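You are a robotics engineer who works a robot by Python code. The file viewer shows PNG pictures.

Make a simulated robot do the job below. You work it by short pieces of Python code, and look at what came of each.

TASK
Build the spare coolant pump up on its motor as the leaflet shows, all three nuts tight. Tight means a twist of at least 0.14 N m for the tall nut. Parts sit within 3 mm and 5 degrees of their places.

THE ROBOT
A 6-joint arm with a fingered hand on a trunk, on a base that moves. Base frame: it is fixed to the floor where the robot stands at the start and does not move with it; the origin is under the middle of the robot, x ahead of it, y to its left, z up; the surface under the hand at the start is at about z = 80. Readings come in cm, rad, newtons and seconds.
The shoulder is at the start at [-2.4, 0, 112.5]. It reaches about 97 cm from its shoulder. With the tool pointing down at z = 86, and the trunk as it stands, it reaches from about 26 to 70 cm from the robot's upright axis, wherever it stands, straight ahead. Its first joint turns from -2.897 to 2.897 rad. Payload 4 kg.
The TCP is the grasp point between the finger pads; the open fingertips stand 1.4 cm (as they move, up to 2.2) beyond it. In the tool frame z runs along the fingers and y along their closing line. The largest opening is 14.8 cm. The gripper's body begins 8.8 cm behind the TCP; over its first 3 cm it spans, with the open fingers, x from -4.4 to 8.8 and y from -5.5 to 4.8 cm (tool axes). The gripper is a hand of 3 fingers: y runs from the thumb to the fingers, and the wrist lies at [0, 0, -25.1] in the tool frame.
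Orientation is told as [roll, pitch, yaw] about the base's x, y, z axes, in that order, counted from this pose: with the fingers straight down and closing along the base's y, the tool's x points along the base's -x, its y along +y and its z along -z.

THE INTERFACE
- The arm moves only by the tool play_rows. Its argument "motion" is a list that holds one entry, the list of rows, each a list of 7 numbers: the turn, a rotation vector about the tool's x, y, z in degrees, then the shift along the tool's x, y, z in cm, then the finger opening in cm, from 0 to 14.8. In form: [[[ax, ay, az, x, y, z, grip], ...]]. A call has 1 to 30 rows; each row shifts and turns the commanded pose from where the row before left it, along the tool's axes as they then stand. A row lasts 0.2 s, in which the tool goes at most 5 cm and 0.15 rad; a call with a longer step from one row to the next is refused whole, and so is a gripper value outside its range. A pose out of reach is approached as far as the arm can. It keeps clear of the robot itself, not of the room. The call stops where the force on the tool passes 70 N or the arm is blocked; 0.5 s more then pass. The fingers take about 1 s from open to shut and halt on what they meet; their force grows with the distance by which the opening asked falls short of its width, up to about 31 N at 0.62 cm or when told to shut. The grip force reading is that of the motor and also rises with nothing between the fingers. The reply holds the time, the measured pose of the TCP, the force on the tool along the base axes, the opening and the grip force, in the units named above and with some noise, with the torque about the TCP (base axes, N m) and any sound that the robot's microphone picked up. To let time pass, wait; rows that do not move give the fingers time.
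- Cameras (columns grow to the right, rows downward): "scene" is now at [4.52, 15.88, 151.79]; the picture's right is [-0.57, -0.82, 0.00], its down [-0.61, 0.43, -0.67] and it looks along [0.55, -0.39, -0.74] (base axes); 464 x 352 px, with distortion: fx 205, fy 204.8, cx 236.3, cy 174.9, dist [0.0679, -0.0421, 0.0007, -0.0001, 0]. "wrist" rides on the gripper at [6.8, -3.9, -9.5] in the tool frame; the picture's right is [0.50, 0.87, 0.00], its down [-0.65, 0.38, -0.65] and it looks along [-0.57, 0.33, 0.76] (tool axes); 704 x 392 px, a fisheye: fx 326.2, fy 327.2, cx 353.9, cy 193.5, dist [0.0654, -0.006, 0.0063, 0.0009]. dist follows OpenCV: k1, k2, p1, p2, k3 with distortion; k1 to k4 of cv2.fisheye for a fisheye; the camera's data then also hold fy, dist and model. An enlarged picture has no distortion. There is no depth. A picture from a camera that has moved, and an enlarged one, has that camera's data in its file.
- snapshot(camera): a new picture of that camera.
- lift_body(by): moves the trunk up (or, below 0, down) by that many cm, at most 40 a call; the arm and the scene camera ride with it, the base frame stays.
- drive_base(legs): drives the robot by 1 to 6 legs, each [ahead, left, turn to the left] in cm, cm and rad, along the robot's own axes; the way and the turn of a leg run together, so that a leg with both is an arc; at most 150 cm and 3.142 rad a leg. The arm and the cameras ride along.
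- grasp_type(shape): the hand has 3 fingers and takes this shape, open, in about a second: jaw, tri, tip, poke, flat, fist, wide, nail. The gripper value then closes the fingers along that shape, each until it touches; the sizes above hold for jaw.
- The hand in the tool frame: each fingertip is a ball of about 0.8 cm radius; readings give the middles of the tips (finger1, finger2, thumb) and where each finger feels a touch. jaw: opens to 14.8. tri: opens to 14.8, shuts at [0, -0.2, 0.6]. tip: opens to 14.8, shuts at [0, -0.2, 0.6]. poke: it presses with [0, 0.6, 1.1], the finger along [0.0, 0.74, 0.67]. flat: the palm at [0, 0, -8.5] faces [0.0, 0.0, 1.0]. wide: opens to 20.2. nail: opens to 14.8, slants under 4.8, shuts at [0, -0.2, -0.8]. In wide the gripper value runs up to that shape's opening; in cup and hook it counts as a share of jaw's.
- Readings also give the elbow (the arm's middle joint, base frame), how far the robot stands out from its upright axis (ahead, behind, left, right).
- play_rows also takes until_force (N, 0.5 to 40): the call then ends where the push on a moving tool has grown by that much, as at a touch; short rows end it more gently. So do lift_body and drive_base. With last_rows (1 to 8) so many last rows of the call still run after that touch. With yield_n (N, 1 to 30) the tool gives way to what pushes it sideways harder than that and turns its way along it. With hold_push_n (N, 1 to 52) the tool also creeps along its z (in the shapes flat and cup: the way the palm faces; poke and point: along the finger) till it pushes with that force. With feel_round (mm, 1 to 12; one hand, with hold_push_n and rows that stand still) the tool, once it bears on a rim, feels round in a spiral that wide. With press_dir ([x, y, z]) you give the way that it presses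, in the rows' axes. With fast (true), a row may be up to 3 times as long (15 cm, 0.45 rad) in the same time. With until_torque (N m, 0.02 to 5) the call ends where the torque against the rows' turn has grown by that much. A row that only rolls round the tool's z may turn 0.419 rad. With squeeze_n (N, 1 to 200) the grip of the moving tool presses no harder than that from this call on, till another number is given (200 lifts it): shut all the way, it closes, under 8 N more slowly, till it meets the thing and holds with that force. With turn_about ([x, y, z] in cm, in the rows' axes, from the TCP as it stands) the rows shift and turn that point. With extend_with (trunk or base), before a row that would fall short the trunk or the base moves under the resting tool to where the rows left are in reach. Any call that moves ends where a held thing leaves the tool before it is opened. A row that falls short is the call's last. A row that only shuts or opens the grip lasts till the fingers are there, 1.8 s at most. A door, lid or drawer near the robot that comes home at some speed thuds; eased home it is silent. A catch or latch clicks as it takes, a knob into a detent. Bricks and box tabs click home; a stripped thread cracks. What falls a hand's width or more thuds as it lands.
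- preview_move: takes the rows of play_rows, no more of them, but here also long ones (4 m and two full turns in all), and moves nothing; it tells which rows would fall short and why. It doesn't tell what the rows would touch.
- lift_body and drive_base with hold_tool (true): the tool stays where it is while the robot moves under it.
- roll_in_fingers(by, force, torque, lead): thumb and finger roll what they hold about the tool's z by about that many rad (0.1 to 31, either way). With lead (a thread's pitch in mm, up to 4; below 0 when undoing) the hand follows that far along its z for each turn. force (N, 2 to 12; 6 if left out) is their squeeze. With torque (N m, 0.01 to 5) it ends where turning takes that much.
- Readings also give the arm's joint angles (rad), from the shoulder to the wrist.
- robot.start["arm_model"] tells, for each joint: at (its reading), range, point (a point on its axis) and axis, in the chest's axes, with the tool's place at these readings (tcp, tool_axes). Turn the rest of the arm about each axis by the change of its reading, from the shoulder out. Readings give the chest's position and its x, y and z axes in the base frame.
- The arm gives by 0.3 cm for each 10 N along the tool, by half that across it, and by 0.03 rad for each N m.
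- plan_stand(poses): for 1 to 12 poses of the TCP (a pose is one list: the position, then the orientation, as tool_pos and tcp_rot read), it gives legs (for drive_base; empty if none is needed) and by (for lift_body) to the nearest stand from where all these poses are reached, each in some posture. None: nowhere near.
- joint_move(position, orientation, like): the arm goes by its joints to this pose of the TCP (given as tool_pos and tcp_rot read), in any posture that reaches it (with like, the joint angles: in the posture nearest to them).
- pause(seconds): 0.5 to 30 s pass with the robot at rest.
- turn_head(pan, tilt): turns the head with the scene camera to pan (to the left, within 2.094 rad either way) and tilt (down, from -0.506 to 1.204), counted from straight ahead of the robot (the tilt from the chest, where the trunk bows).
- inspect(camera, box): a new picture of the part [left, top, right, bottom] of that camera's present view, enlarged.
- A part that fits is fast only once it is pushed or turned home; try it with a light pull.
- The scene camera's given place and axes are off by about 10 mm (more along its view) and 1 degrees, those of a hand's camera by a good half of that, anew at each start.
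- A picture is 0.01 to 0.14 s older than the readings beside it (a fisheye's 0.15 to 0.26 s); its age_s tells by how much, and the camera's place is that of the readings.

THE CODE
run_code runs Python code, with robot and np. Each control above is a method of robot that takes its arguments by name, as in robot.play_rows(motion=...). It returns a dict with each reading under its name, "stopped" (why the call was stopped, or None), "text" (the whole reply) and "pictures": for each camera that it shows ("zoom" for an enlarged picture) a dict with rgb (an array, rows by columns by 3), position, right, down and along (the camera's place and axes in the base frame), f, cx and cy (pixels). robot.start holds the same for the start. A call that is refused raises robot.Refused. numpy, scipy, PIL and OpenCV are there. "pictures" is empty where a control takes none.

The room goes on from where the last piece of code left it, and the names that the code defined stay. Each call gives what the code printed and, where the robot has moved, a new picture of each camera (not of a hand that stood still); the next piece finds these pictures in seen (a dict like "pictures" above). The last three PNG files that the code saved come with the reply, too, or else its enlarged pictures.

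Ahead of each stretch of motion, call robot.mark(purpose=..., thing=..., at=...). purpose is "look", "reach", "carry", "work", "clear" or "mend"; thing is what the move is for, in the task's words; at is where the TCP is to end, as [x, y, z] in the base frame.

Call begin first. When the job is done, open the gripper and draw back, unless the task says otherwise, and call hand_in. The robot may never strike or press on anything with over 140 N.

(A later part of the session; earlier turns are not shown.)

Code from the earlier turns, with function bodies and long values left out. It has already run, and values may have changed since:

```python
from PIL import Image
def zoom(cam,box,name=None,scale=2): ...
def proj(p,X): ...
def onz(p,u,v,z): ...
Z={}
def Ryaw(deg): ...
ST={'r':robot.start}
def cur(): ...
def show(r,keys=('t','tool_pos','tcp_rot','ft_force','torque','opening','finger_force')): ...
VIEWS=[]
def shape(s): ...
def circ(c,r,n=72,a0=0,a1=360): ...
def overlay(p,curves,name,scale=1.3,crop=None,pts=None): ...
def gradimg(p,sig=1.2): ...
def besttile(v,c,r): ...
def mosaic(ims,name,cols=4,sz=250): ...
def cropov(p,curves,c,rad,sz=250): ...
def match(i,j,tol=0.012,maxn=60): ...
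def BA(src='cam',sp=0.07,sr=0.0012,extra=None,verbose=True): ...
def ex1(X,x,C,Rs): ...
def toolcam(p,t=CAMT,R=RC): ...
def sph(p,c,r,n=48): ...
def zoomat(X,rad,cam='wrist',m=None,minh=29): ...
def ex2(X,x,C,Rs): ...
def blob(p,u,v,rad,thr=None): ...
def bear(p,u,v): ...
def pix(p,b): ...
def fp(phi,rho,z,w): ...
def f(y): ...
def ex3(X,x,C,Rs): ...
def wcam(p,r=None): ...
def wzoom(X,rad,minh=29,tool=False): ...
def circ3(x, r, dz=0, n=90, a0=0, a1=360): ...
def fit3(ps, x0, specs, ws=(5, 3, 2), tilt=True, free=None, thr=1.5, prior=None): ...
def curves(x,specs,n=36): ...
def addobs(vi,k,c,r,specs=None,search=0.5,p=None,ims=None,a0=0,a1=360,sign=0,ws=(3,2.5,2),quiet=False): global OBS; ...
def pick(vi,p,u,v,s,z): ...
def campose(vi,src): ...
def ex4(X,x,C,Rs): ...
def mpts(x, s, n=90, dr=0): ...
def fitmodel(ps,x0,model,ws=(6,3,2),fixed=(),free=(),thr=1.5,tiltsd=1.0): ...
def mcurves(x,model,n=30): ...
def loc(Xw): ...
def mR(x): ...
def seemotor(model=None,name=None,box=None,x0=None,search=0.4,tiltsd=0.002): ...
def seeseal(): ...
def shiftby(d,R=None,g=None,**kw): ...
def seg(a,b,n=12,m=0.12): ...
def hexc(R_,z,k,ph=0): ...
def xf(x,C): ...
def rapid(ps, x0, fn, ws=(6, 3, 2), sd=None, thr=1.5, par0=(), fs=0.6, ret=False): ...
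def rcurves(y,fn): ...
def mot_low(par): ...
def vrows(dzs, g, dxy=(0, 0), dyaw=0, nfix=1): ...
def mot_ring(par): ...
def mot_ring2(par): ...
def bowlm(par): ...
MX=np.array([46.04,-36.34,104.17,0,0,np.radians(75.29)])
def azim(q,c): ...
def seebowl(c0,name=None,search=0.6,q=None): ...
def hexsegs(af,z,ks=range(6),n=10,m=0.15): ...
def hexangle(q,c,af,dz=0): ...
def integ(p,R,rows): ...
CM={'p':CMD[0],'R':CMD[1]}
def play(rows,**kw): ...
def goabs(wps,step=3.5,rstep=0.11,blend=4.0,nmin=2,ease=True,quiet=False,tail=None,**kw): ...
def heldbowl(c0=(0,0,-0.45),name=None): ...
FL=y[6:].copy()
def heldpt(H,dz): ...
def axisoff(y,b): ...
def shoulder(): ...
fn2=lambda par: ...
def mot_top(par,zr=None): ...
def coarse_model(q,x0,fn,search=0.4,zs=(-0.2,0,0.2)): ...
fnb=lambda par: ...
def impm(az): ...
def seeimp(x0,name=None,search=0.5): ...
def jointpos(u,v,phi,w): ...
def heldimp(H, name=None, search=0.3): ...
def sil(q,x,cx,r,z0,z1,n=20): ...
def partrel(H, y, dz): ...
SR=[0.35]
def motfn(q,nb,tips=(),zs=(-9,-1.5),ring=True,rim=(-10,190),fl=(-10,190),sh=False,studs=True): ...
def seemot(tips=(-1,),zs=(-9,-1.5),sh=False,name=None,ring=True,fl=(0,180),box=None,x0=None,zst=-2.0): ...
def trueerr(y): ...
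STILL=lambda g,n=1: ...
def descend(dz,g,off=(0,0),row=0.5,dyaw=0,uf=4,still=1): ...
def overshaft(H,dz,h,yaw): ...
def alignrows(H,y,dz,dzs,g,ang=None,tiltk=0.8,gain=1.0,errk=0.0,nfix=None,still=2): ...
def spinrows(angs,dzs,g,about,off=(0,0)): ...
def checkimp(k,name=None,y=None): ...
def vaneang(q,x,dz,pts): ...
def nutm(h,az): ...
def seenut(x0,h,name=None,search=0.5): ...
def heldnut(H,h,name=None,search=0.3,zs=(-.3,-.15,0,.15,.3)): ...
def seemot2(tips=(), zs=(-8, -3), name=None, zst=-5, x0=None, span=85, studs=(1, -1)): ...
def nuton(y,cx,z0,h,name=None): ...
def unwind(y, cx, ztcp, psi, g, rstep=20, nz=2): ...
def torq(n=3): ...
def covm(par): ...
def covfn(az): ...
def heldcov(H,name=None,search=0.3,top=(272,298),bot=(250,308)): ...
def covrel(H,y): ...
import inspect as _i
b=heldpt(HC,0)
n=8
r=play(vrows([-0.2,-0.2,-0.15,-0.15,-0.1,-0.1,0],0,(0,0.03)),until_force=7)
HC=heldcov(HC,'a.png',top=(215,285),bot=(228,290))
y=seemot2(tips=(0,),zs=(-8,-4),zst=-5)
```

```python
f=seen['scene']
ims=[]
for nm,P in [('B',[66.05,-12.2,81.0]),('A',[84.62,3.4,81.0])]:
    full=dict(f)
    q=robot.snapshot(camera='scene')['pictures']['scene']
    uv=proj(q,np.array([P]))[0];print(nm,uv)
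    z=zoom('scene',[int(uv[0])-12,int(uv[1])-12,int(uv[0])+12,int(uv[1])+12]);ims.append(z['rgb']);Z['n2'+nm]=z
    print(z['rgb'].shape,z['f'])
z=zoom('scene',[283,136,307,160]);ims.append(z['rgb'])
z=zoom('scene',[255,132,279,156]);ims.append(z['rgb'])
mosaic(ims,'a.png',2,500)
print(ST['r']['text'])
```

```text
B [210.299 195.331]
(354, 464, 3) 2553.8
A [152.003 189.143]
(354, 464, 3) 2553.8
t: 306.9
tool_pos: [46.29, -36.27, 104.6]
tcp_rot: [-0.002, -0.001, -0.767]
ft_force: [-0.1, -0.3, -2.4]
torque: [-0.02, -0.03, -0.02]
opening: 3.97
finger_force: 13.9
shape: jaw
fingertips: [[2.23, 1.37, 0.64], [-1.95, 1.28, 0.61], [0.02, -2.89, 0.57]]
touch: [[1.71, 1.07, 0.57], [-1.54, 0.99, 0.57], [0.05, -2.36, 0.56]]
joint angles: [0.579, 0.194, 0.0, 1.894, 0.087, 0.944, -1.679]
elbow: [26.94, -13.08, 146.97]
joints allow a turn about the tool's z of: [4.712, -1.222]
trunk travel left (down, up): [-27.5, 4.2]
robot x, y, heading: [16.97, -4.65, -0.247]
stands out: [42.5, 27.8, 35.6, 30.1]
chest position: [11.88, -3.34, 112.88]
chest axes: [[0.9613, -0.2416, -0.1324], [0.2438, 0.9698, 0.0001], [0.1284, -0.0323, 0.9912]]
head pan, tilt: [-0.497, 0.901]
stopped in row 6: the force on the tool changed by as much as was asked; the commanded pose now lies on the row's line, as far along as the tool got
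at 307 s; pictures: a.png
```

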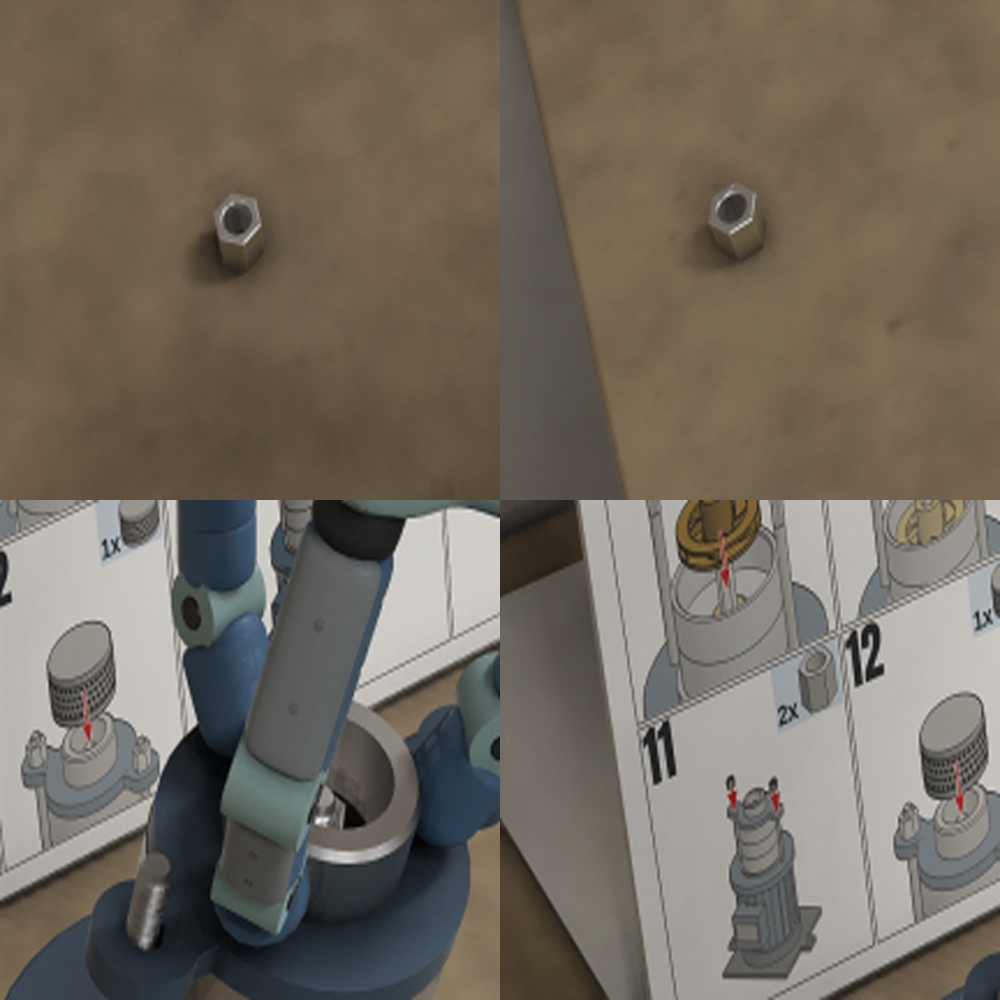

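```python
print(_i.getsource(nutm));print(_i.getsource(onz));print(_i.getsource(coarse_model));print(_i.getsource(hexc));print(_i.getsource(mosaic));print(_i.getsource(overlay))
ims=[]
for nm,uv in [('B',(238/500*464,217/500*354)),('A',((733-500)/500*464,207/500*354))]:
    q=Z['n2'+nm];c=onz(q,uv,81.1);print(nm,c)
    x0=np.r_[c,0,0,np.radians(hexangle(q,c,1.3))];print(np.degrees(x0[5]))
    fn=lambda par:hexsegs(1.3,0,n=10,m=0.15)+[circ([0,0,0],0.43,30)]
    y_,info=rapid(q,x0,fn,sd=[5,5,0.01,.003,.003,.3],ws=(4,3,2),fs=0.8);print(y_[:3],np.degrees(y_[5]),info['inl'])
    cs=rcurves(y_,lambda par:hexsegs(1.3,0,n=6)+hexsegs(1.3,1.0*-1,n=4))
    im=Image.fromarray(q['rgb']);u0,v0=int(uv[0])-45,int(uv[1])-35
    im=im.crop((u0,v0,u0+90,v0+90)).resize((540,540),Image.LANCZOS)
    from PIL import ImageDraw
    d=ImageDraw.Draw(im)
    for C in cs:
        for u in proj(q,C): 
            a,b_=(u[0]-u0+.5)*6,(u[1]-v0+.5)*6;d.ellipse([a-1.5,b_-1.5,a+1.5,b_+1.5],fill=(255,0,0))
    ims.append(np.array(im));globals()['N'+nm]=y_
mosaic(ims,'a.png',2,540)
```

```text
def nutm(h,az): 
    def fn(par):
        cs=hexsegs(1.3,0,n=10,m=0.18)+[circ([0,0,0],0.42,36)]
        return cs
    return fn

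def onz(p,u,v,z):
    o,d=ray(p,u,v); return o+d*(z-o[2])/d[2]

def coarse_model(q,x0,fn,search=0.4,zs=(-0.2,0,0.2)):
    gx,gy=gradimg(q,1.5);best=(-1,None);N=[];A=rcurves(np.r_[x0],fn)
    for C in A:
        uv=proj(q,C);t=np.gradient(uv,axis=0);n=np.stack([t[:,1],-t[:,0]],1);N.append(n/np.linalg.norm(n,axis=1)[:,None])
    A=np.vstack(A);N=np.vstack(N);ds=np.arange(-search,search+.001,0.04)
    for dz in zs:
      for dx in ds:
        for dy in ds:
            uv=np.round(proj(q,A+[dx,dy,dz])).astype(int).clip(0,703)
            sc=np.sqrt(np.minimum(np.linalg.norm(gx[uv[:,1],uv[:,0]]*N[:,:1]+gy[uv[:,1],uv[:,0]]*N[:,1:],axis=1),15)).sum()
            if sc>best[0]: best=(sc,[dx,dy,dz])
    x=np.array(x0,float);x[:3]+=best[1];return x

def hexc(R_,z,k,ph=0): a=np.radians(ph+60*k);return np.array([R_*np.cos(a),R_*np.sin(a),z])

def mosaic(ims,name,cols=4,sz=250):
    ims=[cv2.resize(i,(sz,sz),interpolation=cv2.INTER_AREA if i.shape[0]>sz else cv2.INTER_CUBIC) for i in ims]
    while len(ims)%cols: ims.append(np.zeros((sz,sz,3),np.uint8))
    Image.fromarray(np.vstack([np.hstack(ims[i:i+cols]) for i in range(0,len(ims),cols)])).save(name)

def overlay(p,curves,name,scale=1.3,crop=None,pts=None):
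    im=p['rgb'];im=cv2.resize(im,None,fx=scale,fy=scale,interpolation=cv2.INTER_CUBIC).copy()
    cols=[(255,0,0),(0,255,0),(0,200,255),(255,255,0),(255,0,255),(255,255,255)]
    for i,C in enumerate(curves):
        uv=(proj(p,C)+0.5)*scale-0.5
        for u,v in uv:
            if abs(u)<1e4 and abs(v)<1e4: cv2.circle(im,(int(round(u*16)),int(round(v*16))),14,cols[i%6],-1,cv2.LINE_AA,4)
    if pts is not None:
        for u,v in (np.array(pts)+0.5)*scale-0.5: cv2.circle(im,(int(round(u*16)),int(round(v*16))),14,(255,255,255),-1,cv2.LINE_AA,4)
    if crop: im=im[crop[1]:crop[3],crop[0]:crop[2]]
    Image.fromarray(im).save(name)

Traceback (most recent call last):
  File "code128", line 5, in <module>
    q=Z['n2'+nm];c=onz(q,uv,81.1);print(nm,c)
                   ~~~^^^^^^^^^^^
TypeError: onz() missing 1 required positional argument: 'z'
at 307 s; pictures: none, as the robot has not moved
```

```python
from PIL import ImageDraw
def hexangle2(q,c,af=1.3):
    gx,gy=gradimg(q,0.9);best=(-1,)
    for a in np.arange(0,60,2.0):
      for dx in np.arange(-.15,.151,.05):
        for dy in np.arange(-.15,.151,.05):
            x=np.r_[c+[dx,dy,0],0,0,np.radians(a)];sc=0
            for C in hexsegs(af,0):
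                uv=proj(q,xf(x,C));t=uv[-1]-uv[0];n=np.array([t[1],-t[0]])/np.linalg.norm(t);i=np.round(uv).astype(int)
                sc+=np.sqrt(np.minimum(np.linalg.norm(gx[i[:,1],i[:,0]]*n[0]+gy[i[:,1],i[:,0]]*n[1],axis=1),20)).sum()
            if sc>best[0]: best=(sc,x)
    return best[1]
ims=[]
for nm,uv in [('B',(238/500*464,217/500*354)),('A',((733-500)/500*464,207/500*354))]:
    q=Z['n2'+nm];c=onz(q,*uv,81.1);print(nm,c)
    y_=hexangle2(q,c);print(y_[:3],np.degrees(y_[5]))
    cs=rcurves(y_,lambda par:hexsegs(1.3,0,n=6)+hexsegs(1.3,-1.0,n=4))
    im=Image.fromarray(q['rgb']);u0,v0=int(uv[0])-45,int(uv[1])-35
    im=im.crop((u0,v0,u0+90,v0+90)).resize((540,540),Image.LANCZOS)
    d=ImageDraw.Draw(im)
    for C in cs:
        for u in proj(q,C): 
            a,b_=(u[0]-u0+.5)*6,(u[1]-v0+.5)*6;d.ellipse([a-1.5,b_-1.5,a+1.5,b_+1.5],fill=(255,0,0))
    ims.append(np.array(im));globals()['N'+nm]=y_
mosaic(ims,'a.png',2,540)
```

```text
B [ 67.157 -12.482  81.1  ]
[ 67.157 -12.432  81.1  ] 34.0
A [86.056  3.152 81.1  ]
[86.056  3.202 81.1  ] 26.0
at 307 s; pictures: a.png
```

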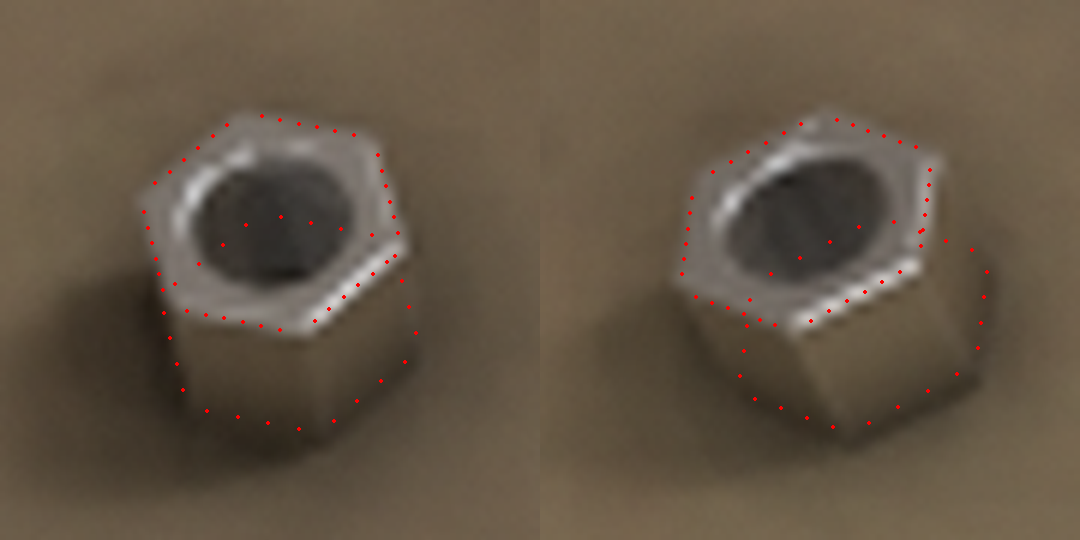

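```python
robot.mark(purpose='clear',thing='cover',at=[46.3,-36.3,109])
r=play([[0,0,0,0,0,0,6.5]]+STILL(6.5,1),squeeze_n=200);show(r)
p,R=cur()
robot.mark(purpose='reach',thing='small nut',at=[66.05,-12.2,81.5])
wps=[([p[0],p[1],109.5],Ryaw(-44),6.5),([57.5,-22.5,107],Ryaw(-35),9),([66.05,-12.2,88],Ryaw(-26),12)]
r=goabs(wps,tail=STILL(12,1))
r=shape('tip');show(r);CM['p'],CM['R']=CM['p'],CM['R']
NB=seenut(np.r_[66.05,-12.2,81.2,0,0,np.radians(34)],1.2,'a.png',search=0.7)
zoom('scene',[275,128,325,178],'c.png',1.2)
```

```text
t=308.1; tool_pos=[46.29, -36.27, 104.6]; tcp_rot=[-0.002, -0.001, -0.767]; ft_force=[-0.6, 0.1, 0.5]; torque=[-0.03, -0.02, 0.01]; opening=6.61; finger_force=0.0 | stopped: None
t=311.8; tool_pos=[66.09, -12.3, 88.11]; tcp_rot=[0.004, -0.004, -0.455]; ft_force=[-0.2, -0.2, -0.1]; torque=[-0.01, 0.01, 0.01]; opening=11.84; finger_force=0.1 | stopped: None
t=312.7; tool_pos=[66.09, -12.31, 88.13]; tcp_rot=[0.004, -0.004, -0.455]; ft_force=[0.4, -0.1, 0.7]; torque=[0.01, -0.02, 0.03]; opening=14.51; finger_force=0.0 | stopped: None
nut [ 66.034 -12.346  81.294] [ 0.026 -0.044 36.236] 74 0.84
at 313 s; pictures: scene, wrist, a.png, c.png
```

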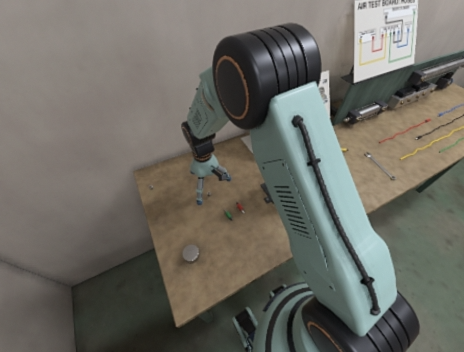

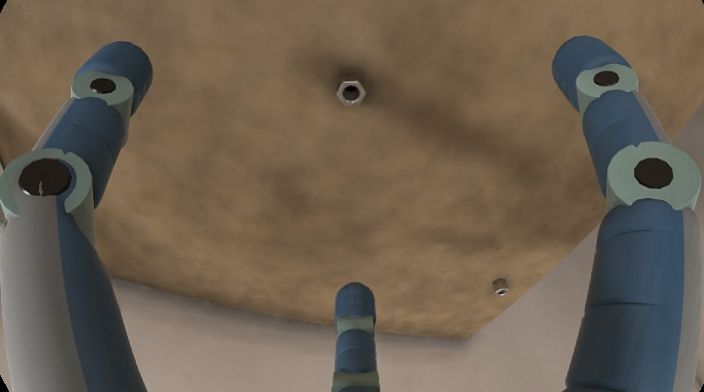

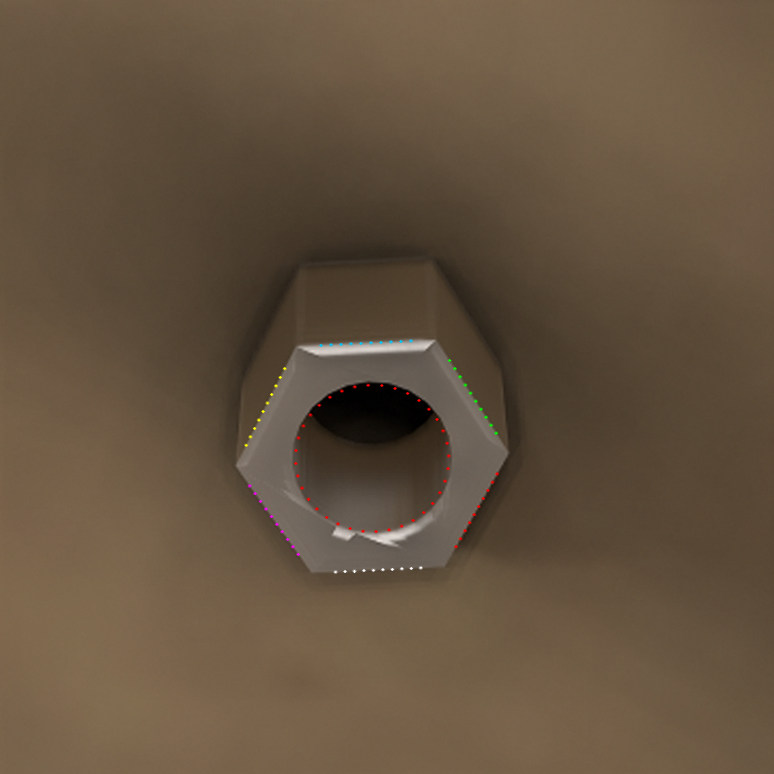

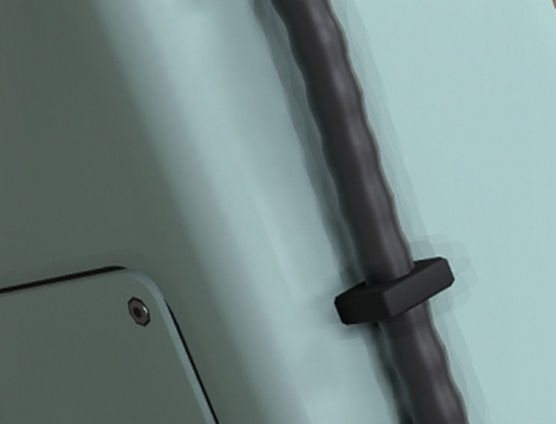

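```python
q=wzoom(NB[:3]-[0,0,.6],1.5)
for h in(1.0,1.1,1.2,1.3):
    print(h,(proj(q,xf(NB,np.array([hexc(0.7506,-h,2),hexc(0.7506,-h,3)])))*1.1).round(0).tolist())
NA2=None
try:
    qa=wzoom(np.array([84.6,3.4,80.8]),2.0);Z['nA3']=qa;Image.fromarray(qa['rgb']).save('b.png')
except Exception as e: print(e)
yawB=np.degrees(NB[5])-60
t=np.array([NB[0],NB[1],83.2])
r=goabs([(t+[0,0,1.5],Ryaw(yawB),4.5),(t,Ryaw(yawB),2.6)],step=1.4,tail=STILL(2.6,2))
NB2=seenut(NB,1.2,'a.png',search=0.3);p,R=cur();print(NB2[:3]-p, ST['r']['fingertips'])
```

```text
1.0 [[451.0, 265.0], [317.0, 271.0]]
1.1 [[450.0, 258.0], [317.0, 265.0]]
1.2 [[450.0, 251.0], [317.0, 258.0]]
1.3 [[450.0, 245.0], [317.0, 251.0]]
t=314.8; tool_pos=[66.09, -12.42, 83.36]; tcp_rot=[0.002, -0.002, -0.419]; ft_force=[0.2, -0.2, -0.5]; torque=[0.0, -0.05, 0.0]; opening=3.4; finger_force=7.5 | stopped: None
nut [ 66.072 -12.323  81.184] [ 0.065 -0.287 35.982] 75 0.85
[-0.018  0.097 -2.176] [[1.97, 1.21, 0.63], [-1.97, 1.15, 0.56], [0.04, -2.75, 0.65]]
at 315 s; pictures: scene, wrist, b.png, a.png
```

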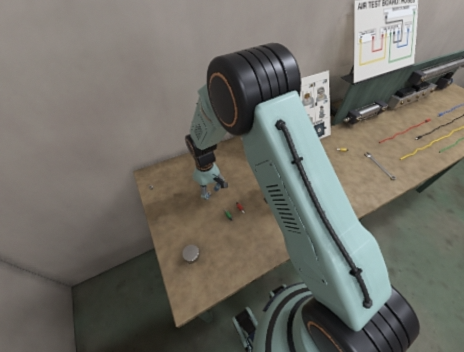

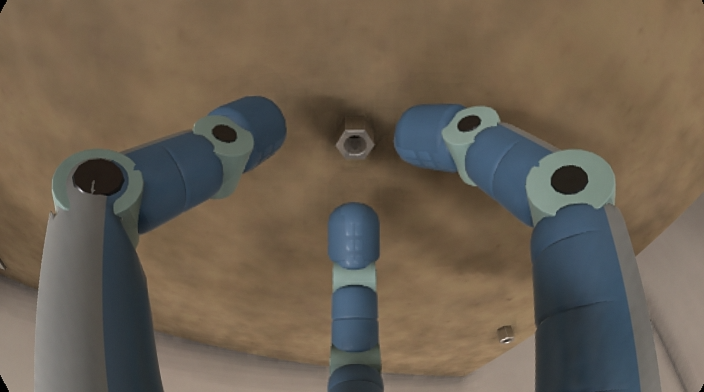

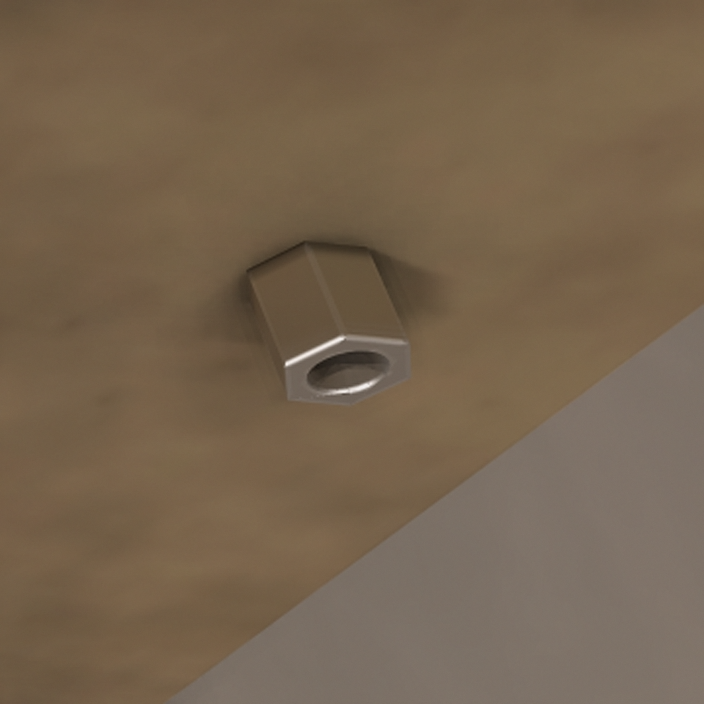

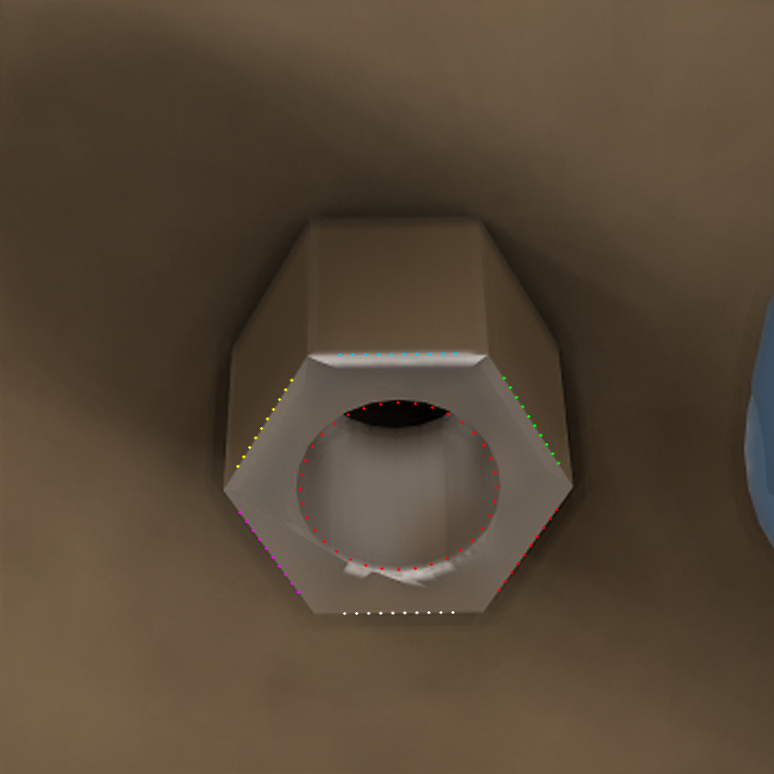

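```python
r=descend(-1.8,2.4,off=(-0.02,0.03),row=0.45,uf=2.5)
r=play([[0,0,0,0,0,0,0]],squeeze_n=6);show(r);print(r['fingertips'],r['touch'])
robot.mark(purpose='carry',thing='small nut',at=[47.3,-31.5,105.2])
r=play(vrows([0.6,0.8,1.0,0.6,0],0));show(r)
HN=heldnut([0,0,0.35,0,0,0],1.2,'a.png')
```

```text
t=316.1; tool_pos=[66.03, -12.23, 81.52]; tcp_rot=[0.002, -0.002, -0.419]; ft_force=[0.2, 0.2, 0.7]; torque=[-0.03, -0.05, 0.0]; opening=2.36; finger_force=0.1 | stopped: None
t=317.2; tool_pos=[66.03, -12.22, 81.54]; tcp_rot=[0.002, -0.002, -0.419]; ft_force=[0.0, 0.4, 0.1]; torque=[0.03, -0.02, -0.04]; opening=0.93; finger_force=6.1 | stopped: None
[[1.0, 0.52, 0.66], [-1.14, 0.63, 0.6], [0.05, -1.2, 0.65]] [[0.54, 0.34, 0.56], [-0.61, 0.36, 0.64], [0.05, -0.66, 0.52]]
t=318.6; tool_pos=[66.04, -12.27, 84.82]; tcp_rot=[0.002, -0.004, -0.419]; ft_force=[0.7, -0.2, -0.6]; torque=[0.0, 0.0, -0.02]; opening=0.88; finger_force=5.7 | stopped: None
held nut [-0.008  0.027  0.261] [-0.312 -0.058  0.2  ] 93 0.98 [0.337 0.231 0.396]
at 319 s; pictures: scene, wrist, a.png
```

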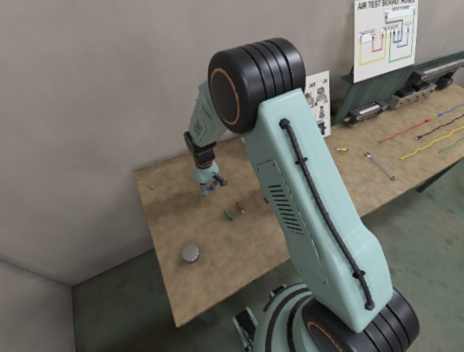

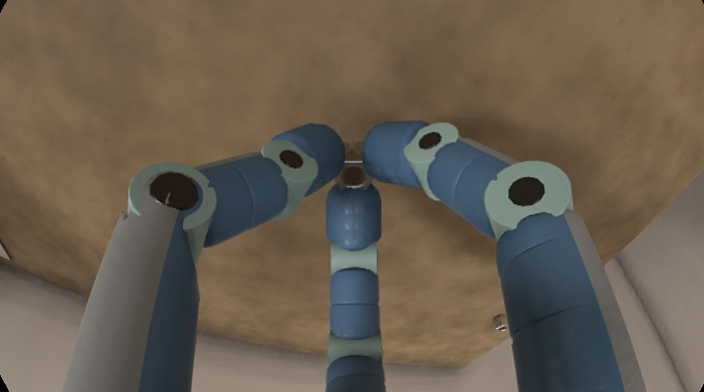

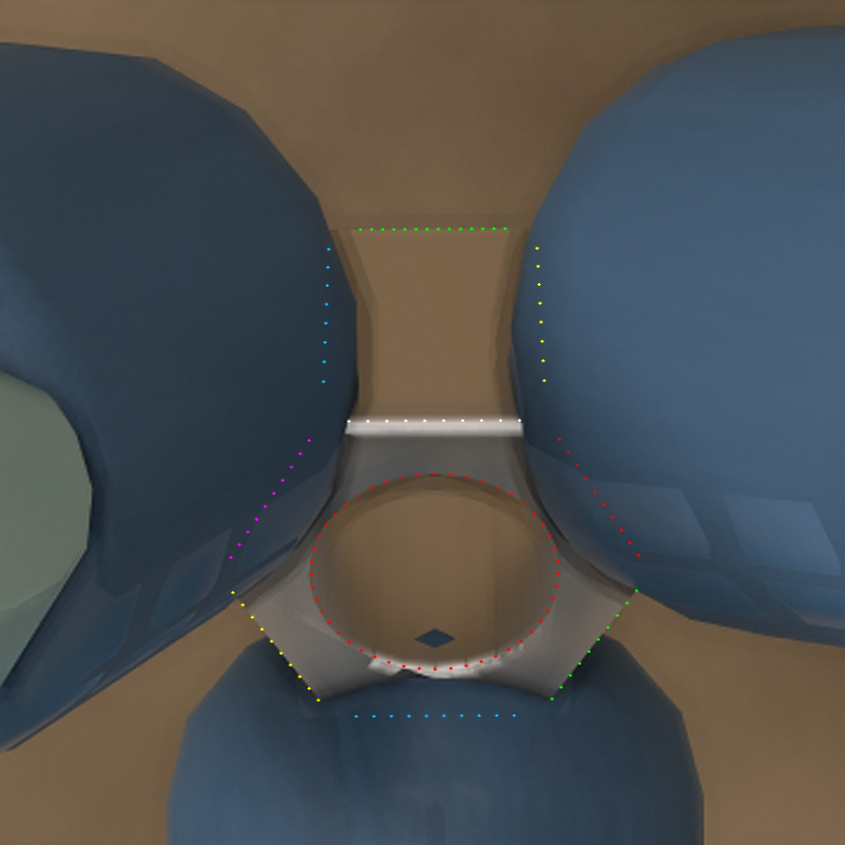

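```python
def overstud(H,cx,h,yaw,hn=1.2):
    R=Ryaw(yaw);o=R@xf(H,np.array([[0,0,hn]]))[0];return xf(MX,np.array([[cx,0,0.54+h]]))[0]-o
def studrel(H,y,cx,hn=1.2):
    p,R=cur();b=heldpt(H,hn);l=mR(y).T@(b-y[:3]);off=mR(y)[:2,:2]@(np.array([cx,0])-l[:2]);tl=np.degrees(np.cross(-(R@mR(H)[:,2]),mR(y)[:,2]))[:2]
    print('off',off,'bottom over tip',round(l[2]-0.54,2),'tilt',tl);return off,l[2]-0.54
t=overstud(HN,5,0.8,-44.7);print(t)
r=goabs([([58,-21,104.5],Ryaw(-36),0),([50,-28.8,108.3],Ryaw(-43),0),(t,Ryaw(-44.7),0)],tail=STILL(0,2))
HN=heldnut(HN,1.2,'a.png');y=seemot2(tips=(1,),zs=(-8,-3),zst=-3,name='b.png');off,h=studrel(HN,y,5);trueerr(y)
zoom('scene',[275,128,325,178],'c.png',1.2)
```

```text
[ 47.279 -31.521 106.971]
t=321.8; tool_pos=[47.21, -31.63, 107.03]; tcp_rot=[0.007, -0.003, -0.778]; ft_force=[0.8, 0.9, 0.5]; torque=[0.0, -0.01, 0.03]; opening=0.97; finger_force=6.4 | stopped: None
held nut [-0.119  0.061  0.339] [-2.13   1.406 -0.229] 84 0.96 [0.387 0.263 0.504]
motor [ 45.811 -36.232 104.188] [ 0.038 -0.591 76.745] 176 0.99 [0.007 0.003 0.015]
off [-0.415  0.247] bottom over tip 0.75 tilt [-2.63   0.306]
true-cmd [ 0.159 -0.217  0.042] read-cmd [-0.069 -0.109  0.059]
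at 322 s; pictures: scene, wrist, a.png, b.png, c.png
```

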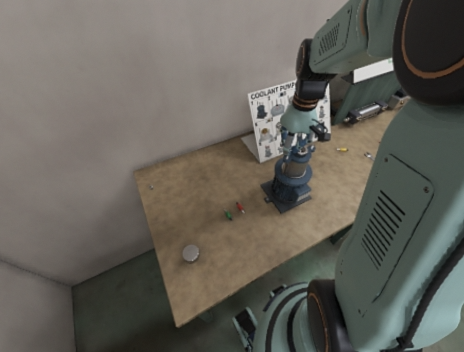

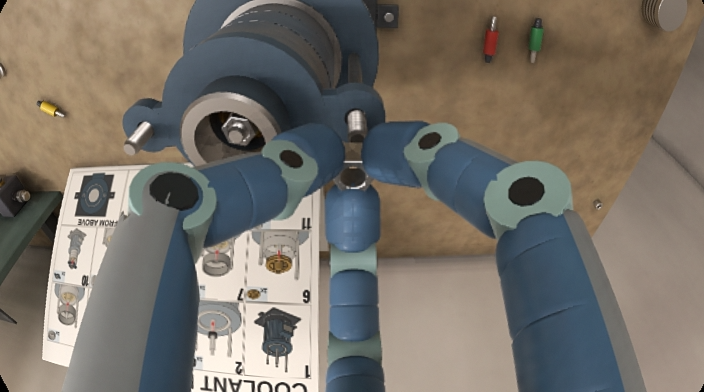

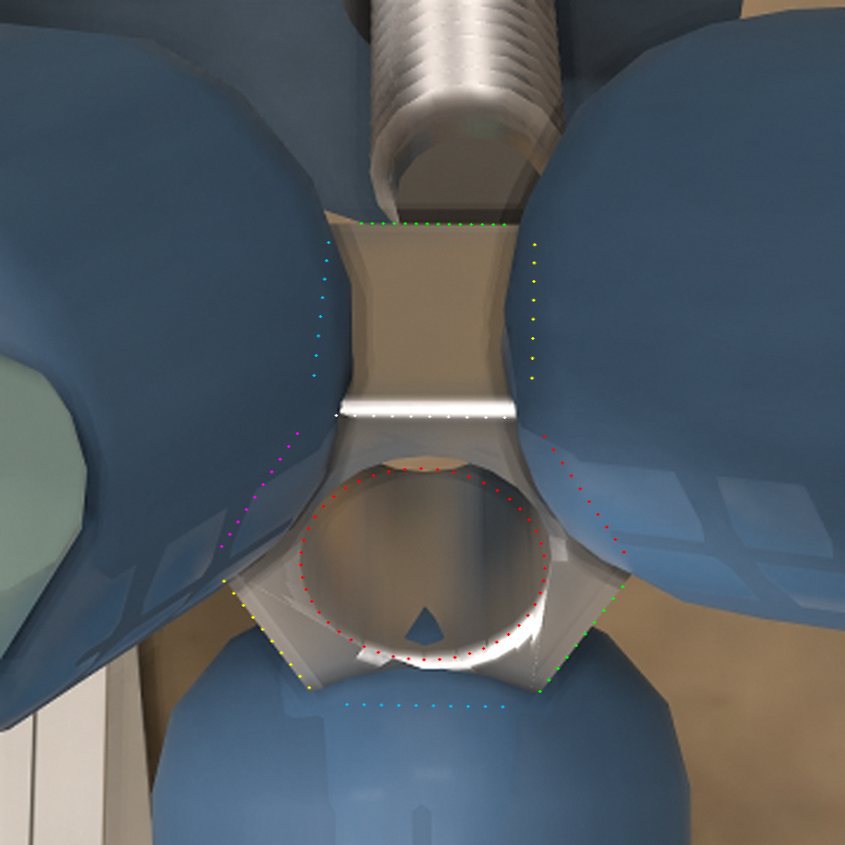

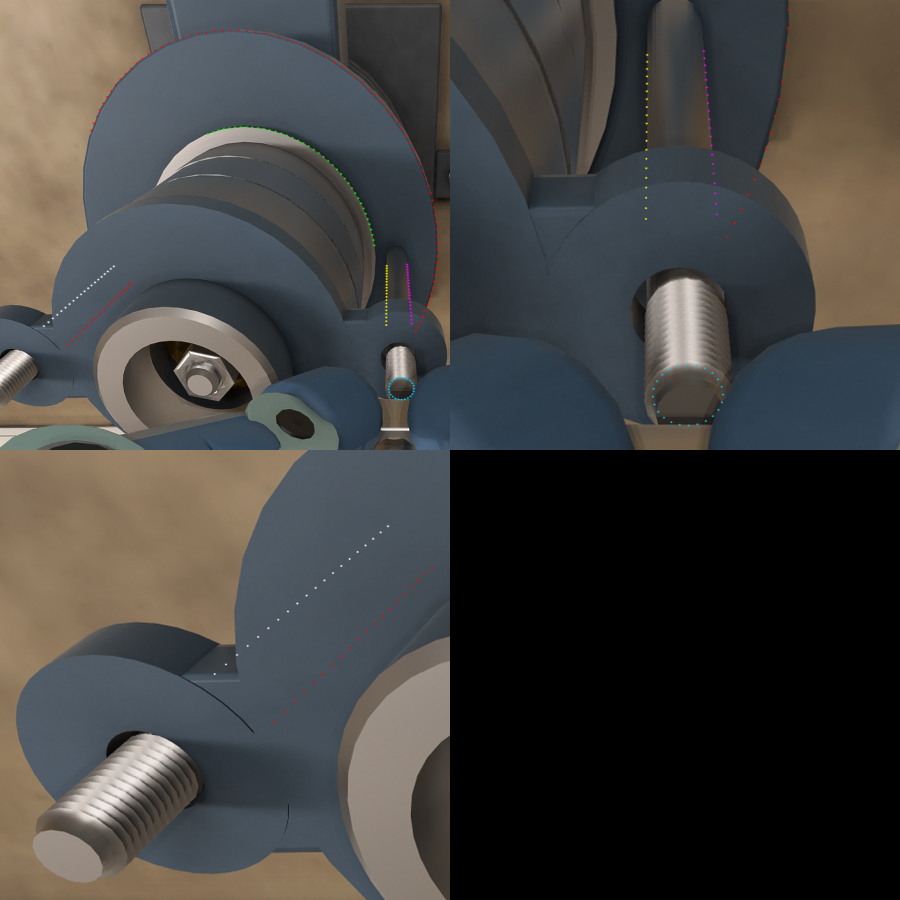

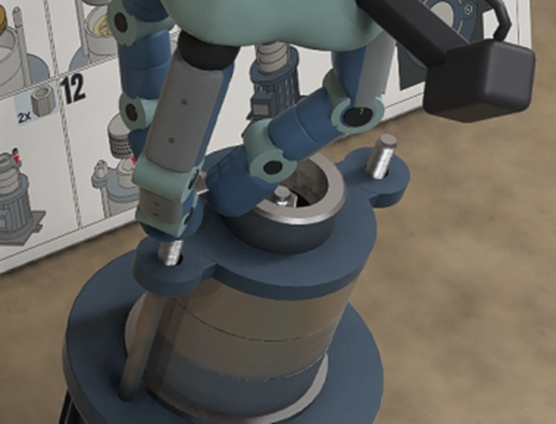

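```python
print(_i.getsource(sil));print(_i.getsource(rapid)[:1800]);print(SR,FL)
def seemot3(near,name=None,x0=None,neartip=True,shaft=True,far=True,zthr=(-0.95,0.25),span=70):
    x0=MX if x0 is None else x0;f=wcam(dict(VIEWS[0]['full']));o=mR(x0).T@(f['position']-x0[:3]);az=np.degrees(np.arctan2(o[1],o[0]))
    o2=o-[5*near,0,0];az2=np.degrees(np.arctan2(o2[1],o2[0]))
    uv=proj(f,xf(x0,np.vstack([circ([0,0,FL[0]],FL[1]+.5,24,az-span,az+span),[[5.5,0,1],[-5.5,0,1]]])))
    box=[int(max(0,uv[:,0].min())),int(max(0,uv[:,1].min())),int(min(704,uv[:,0].max())),int(min(392,uv[:,1].max()))]
    q=wcam(robot.inspect(camera='wrist',box=box)['pictures']['zoom']);qs=[q,wzoom(xf(x0,np.array([[5*near,0,-1.2]]))[0],1.5)]
    base=[circ([0,0,FL[0]],FL[1],70,az-span,az+span*0.6),circ([0,0,-9.17],4.195,40,az-45,az+45)]
    if zthr: base+=sil(q,x0,(5*near,0),0.395,*zthr)
    if neartip: base.append(circ([5*near,0,.54],.3,12,az2-55,az2+55))
    if far:
        try: qs.append(wzoom(xf(x0,np.array([[-5*near,0,0]]))[0],1.2));base+=[circ([-5*near,0,.54],.3,24)]+sil(q,x0,(-5*near,0),0.395,-0.95,0.25)
        except Exception as e: pass
    if shaft: qs.append(wzoom(xf(x0,np.array([[0,0,-0.3]]))[0],1.2));base.append(circ([0,0,0],.3,24))
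    fn=lambda par:base
    y,info=rapid(q,coarse_model(q,x0,fn,0.45),fn,sd=[5,5,5,.004,.004,.004],ws=(6,4,3),fs=1.0)
    y,info=rapid(qs,y,fn,sd=[5,5,5,.006,.006,.006],ws=(9,6,4,3,2),fs=1.0)
    print('motor',y[:3],np.degrees(y[3:6]),info['n'],info['inl'],info['se'][:3])
    if name:
        ims=[]
        for k in qs[:4]: overlay(k,rcurves(y,fn),name,1.0);ims.append(np.array(Image.open(name)))
        mosaic(ims,name,2,450)
    return y
def heldnut2(H,name=None,h=1.2):
    H=np.array(H[:6],float);H[3:5]=0;q=wzoom(H[:3]+[0,0,h/2],1.3,tool=True)
    a=np.degrees(H[5]);k0=int(np.floor(((-30-a)%360)/60))
    fn=lambda par:hexsegs(1.3,0,ks=[k0+2,k0+4],n=14,m=0.15)+[circ([0,0,0],0.43,48)]+hexsegs(1.3,h,ks=[k0],n=14,m=0.25)
    y,info=rapid(q,coarse_model(q,H,fn,0.2,zs=(-.1,0,.1)),fn,sd=[5,5,.3,.03,.03,.3],ws=(10,6,4,3),fs=1.2);print('held nut',y[:3],np.degrees(y[3:6]),info['n'],info['inl'],np.degrees(info['se'][3:6]))
    if name: overlay(q,rcurves(y,fn),name,1.0)
    return y
HN=heldnut2([0,0.03,0.27,0,0,0],'a.png');y=seemot3(1,'b.png');off,h=studrel(HN,y,5);trueerr(y)
```

```text
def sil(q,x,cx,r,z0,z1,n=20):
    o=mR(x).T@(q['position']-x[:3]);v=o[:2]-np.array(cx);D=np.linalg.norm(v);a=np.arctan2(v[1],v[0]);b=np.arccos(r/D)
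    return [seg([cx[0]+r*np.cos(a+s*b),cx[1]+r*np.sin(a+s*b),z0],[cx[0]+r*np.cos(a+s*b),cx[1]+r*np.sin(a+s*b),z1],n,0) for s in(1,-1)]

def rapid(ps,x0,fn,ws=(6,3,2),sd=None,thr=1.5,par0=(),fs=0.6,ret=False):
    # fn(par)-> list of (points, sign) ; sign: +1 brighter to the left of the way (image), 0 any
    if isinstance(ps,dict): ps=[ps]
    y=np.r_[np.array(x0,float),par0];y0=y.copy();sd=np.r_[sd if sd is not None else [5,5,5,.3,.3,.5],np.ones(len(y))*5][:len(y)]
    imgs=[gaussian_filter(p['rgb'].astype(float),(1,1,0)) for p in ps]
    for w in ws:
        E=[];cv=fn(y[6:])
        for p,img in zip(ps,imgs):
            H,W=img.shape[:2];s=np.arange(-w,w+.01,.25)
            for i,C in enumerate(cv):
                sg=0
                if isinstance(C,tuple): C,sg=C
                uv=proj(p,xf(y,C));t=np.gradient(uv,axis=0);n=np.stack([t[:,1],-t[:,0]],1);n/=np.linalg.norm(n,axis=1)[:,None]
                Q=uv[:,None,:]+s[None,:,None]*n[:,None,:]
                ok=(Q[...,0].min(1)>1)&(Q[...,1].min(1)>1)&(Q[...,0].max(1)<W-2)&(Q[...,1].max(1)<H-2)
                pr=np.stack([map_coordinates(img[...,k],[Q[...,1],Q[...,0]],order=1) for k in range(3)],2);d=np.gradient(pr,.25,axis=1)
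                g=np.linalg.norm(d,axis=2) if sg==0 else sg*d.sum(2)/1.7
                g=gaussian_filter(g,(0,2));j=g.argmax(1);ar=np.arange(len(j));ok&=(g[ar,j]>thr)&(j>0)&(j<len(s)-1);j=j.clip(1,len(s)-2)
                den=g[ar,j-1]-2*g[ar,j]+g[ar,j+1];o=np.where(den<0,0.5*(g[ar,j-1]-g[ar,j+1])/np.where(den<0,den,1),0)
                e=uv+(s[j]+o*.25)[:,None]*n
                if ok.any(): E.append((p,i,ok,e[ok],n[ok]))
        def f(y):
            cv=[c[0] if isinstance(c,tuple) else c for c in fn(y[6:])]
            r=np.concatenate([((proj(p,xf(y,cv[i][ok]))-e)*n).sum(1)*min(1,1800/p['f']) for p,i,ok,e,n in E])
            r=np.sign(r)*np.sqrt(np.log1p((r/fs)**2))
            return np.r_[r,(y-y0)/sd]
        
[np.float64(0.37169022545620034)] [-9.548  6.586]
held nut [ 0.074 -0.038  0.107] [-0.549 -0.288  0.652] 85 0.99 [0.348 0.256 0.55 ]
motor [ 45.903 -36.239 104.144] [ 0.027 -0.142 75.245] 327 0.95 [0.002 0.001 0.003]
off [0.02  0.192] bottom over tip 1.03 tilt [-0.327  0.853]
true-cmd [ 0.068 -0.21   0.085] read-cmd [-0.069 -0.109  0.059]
at 322 s; pictures: a.png, b.png
```

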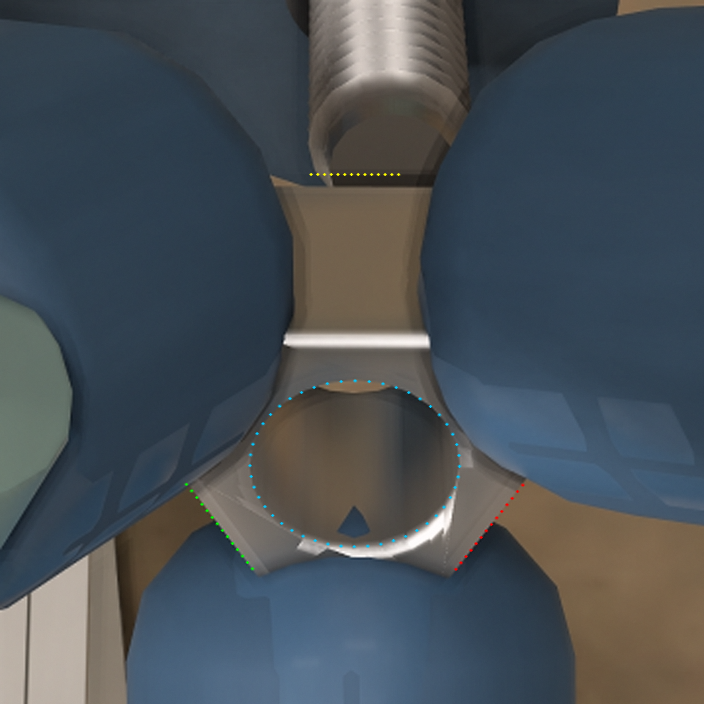

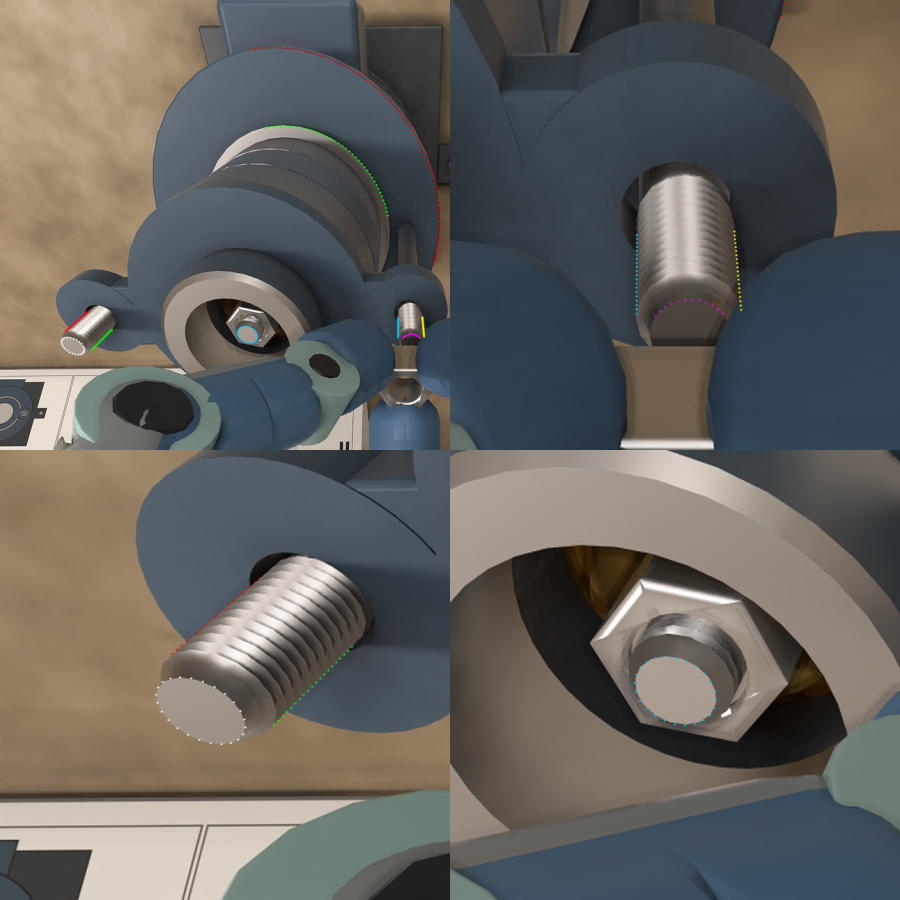

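```python
def heldnut2(H,name=None,h=1.2,zsd=0.01):
    H=np.array(H[:6],float);H[3:5]=0;q=wzoom(H[:3]+[0,0,h/2],1.3,tool=True)
    a=np.degrees(H[5]);k0=int(np.floor(((-30-a)%360)/60))
    fn=lambda par:hexsegs(1.3,0,ks=[k0+2,k0+4],n=14,m=0.15)+[circ([0,0,0],0.43,48)]+hexsegs(1.3,h,ks=[k0],n=14,m=0.25)
    y,info=rapid(q,coarse_model(q,H,fn,0.16,zs=(0,)),fn,sd=[5,5,zsd,.03,.03,.3],ws=(6,4,3),fs=1.2);print('held nut',y[:3],np.degrees(y[3:6]),info['n'],info['inl'],np.degrees(info['se'][3:6]))
    if name: overlay(q,rcurves(y,fn),name,1.0)
    return y
HN=heldnut2([0,0.0,0.28,0,0,0]);off,h=studrel(HN,y,5)
r=play(vrows([-0.2,-0.2,-0.15,0,0],0,off*0.65,nfix=3),until_force=3);show(r)
HN=heldnut2([0,0,0.28,0,0,0],'a.png');y=seemot3(1,'b.png',neartip=False,zthr=(-0.95,0.1));off,h=studrel(HN,y,5);trueerr(y)
```

```text
held nut [-0.066  0.033  0.281] [-2.737 -0.141  0.145] 73 1.0 [0.44  0.372 0.532]
off [-0.16   0.205] bottom over tip 0.86 tilt [-1.988  2.282]
t=323.0; tool_pos=[47.3, -31.55, 106.56]; tcp_rot=[0.005, -0.003, -0.778]; ft_force=[0.0, -0.4, 0.2]; torque=[0.02, -0.01, 0.0]; opening=0.94; finger_force=6.0 | stopped: None
held nut [-0.046  0.036  0.269] [-0.87  -0.892  0.784] 85 0.99 [0.371 0.269 0.52 ]
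motor [ 46.115 -36.411 104.286] [ 0.01  -0.288 75.31 ] 315 0.97 [0.003 0.002 0.003]
off [-0.013 -0.02 ] bottom over tip 0.26 tilt [-0.067  1.281]
true-cmd [ 0.053 -0.09   0.023] read-cmd [ 0.128 -0.161  0.139]
at 323 s; pictures: scene, wrist, a.png, b.png
```

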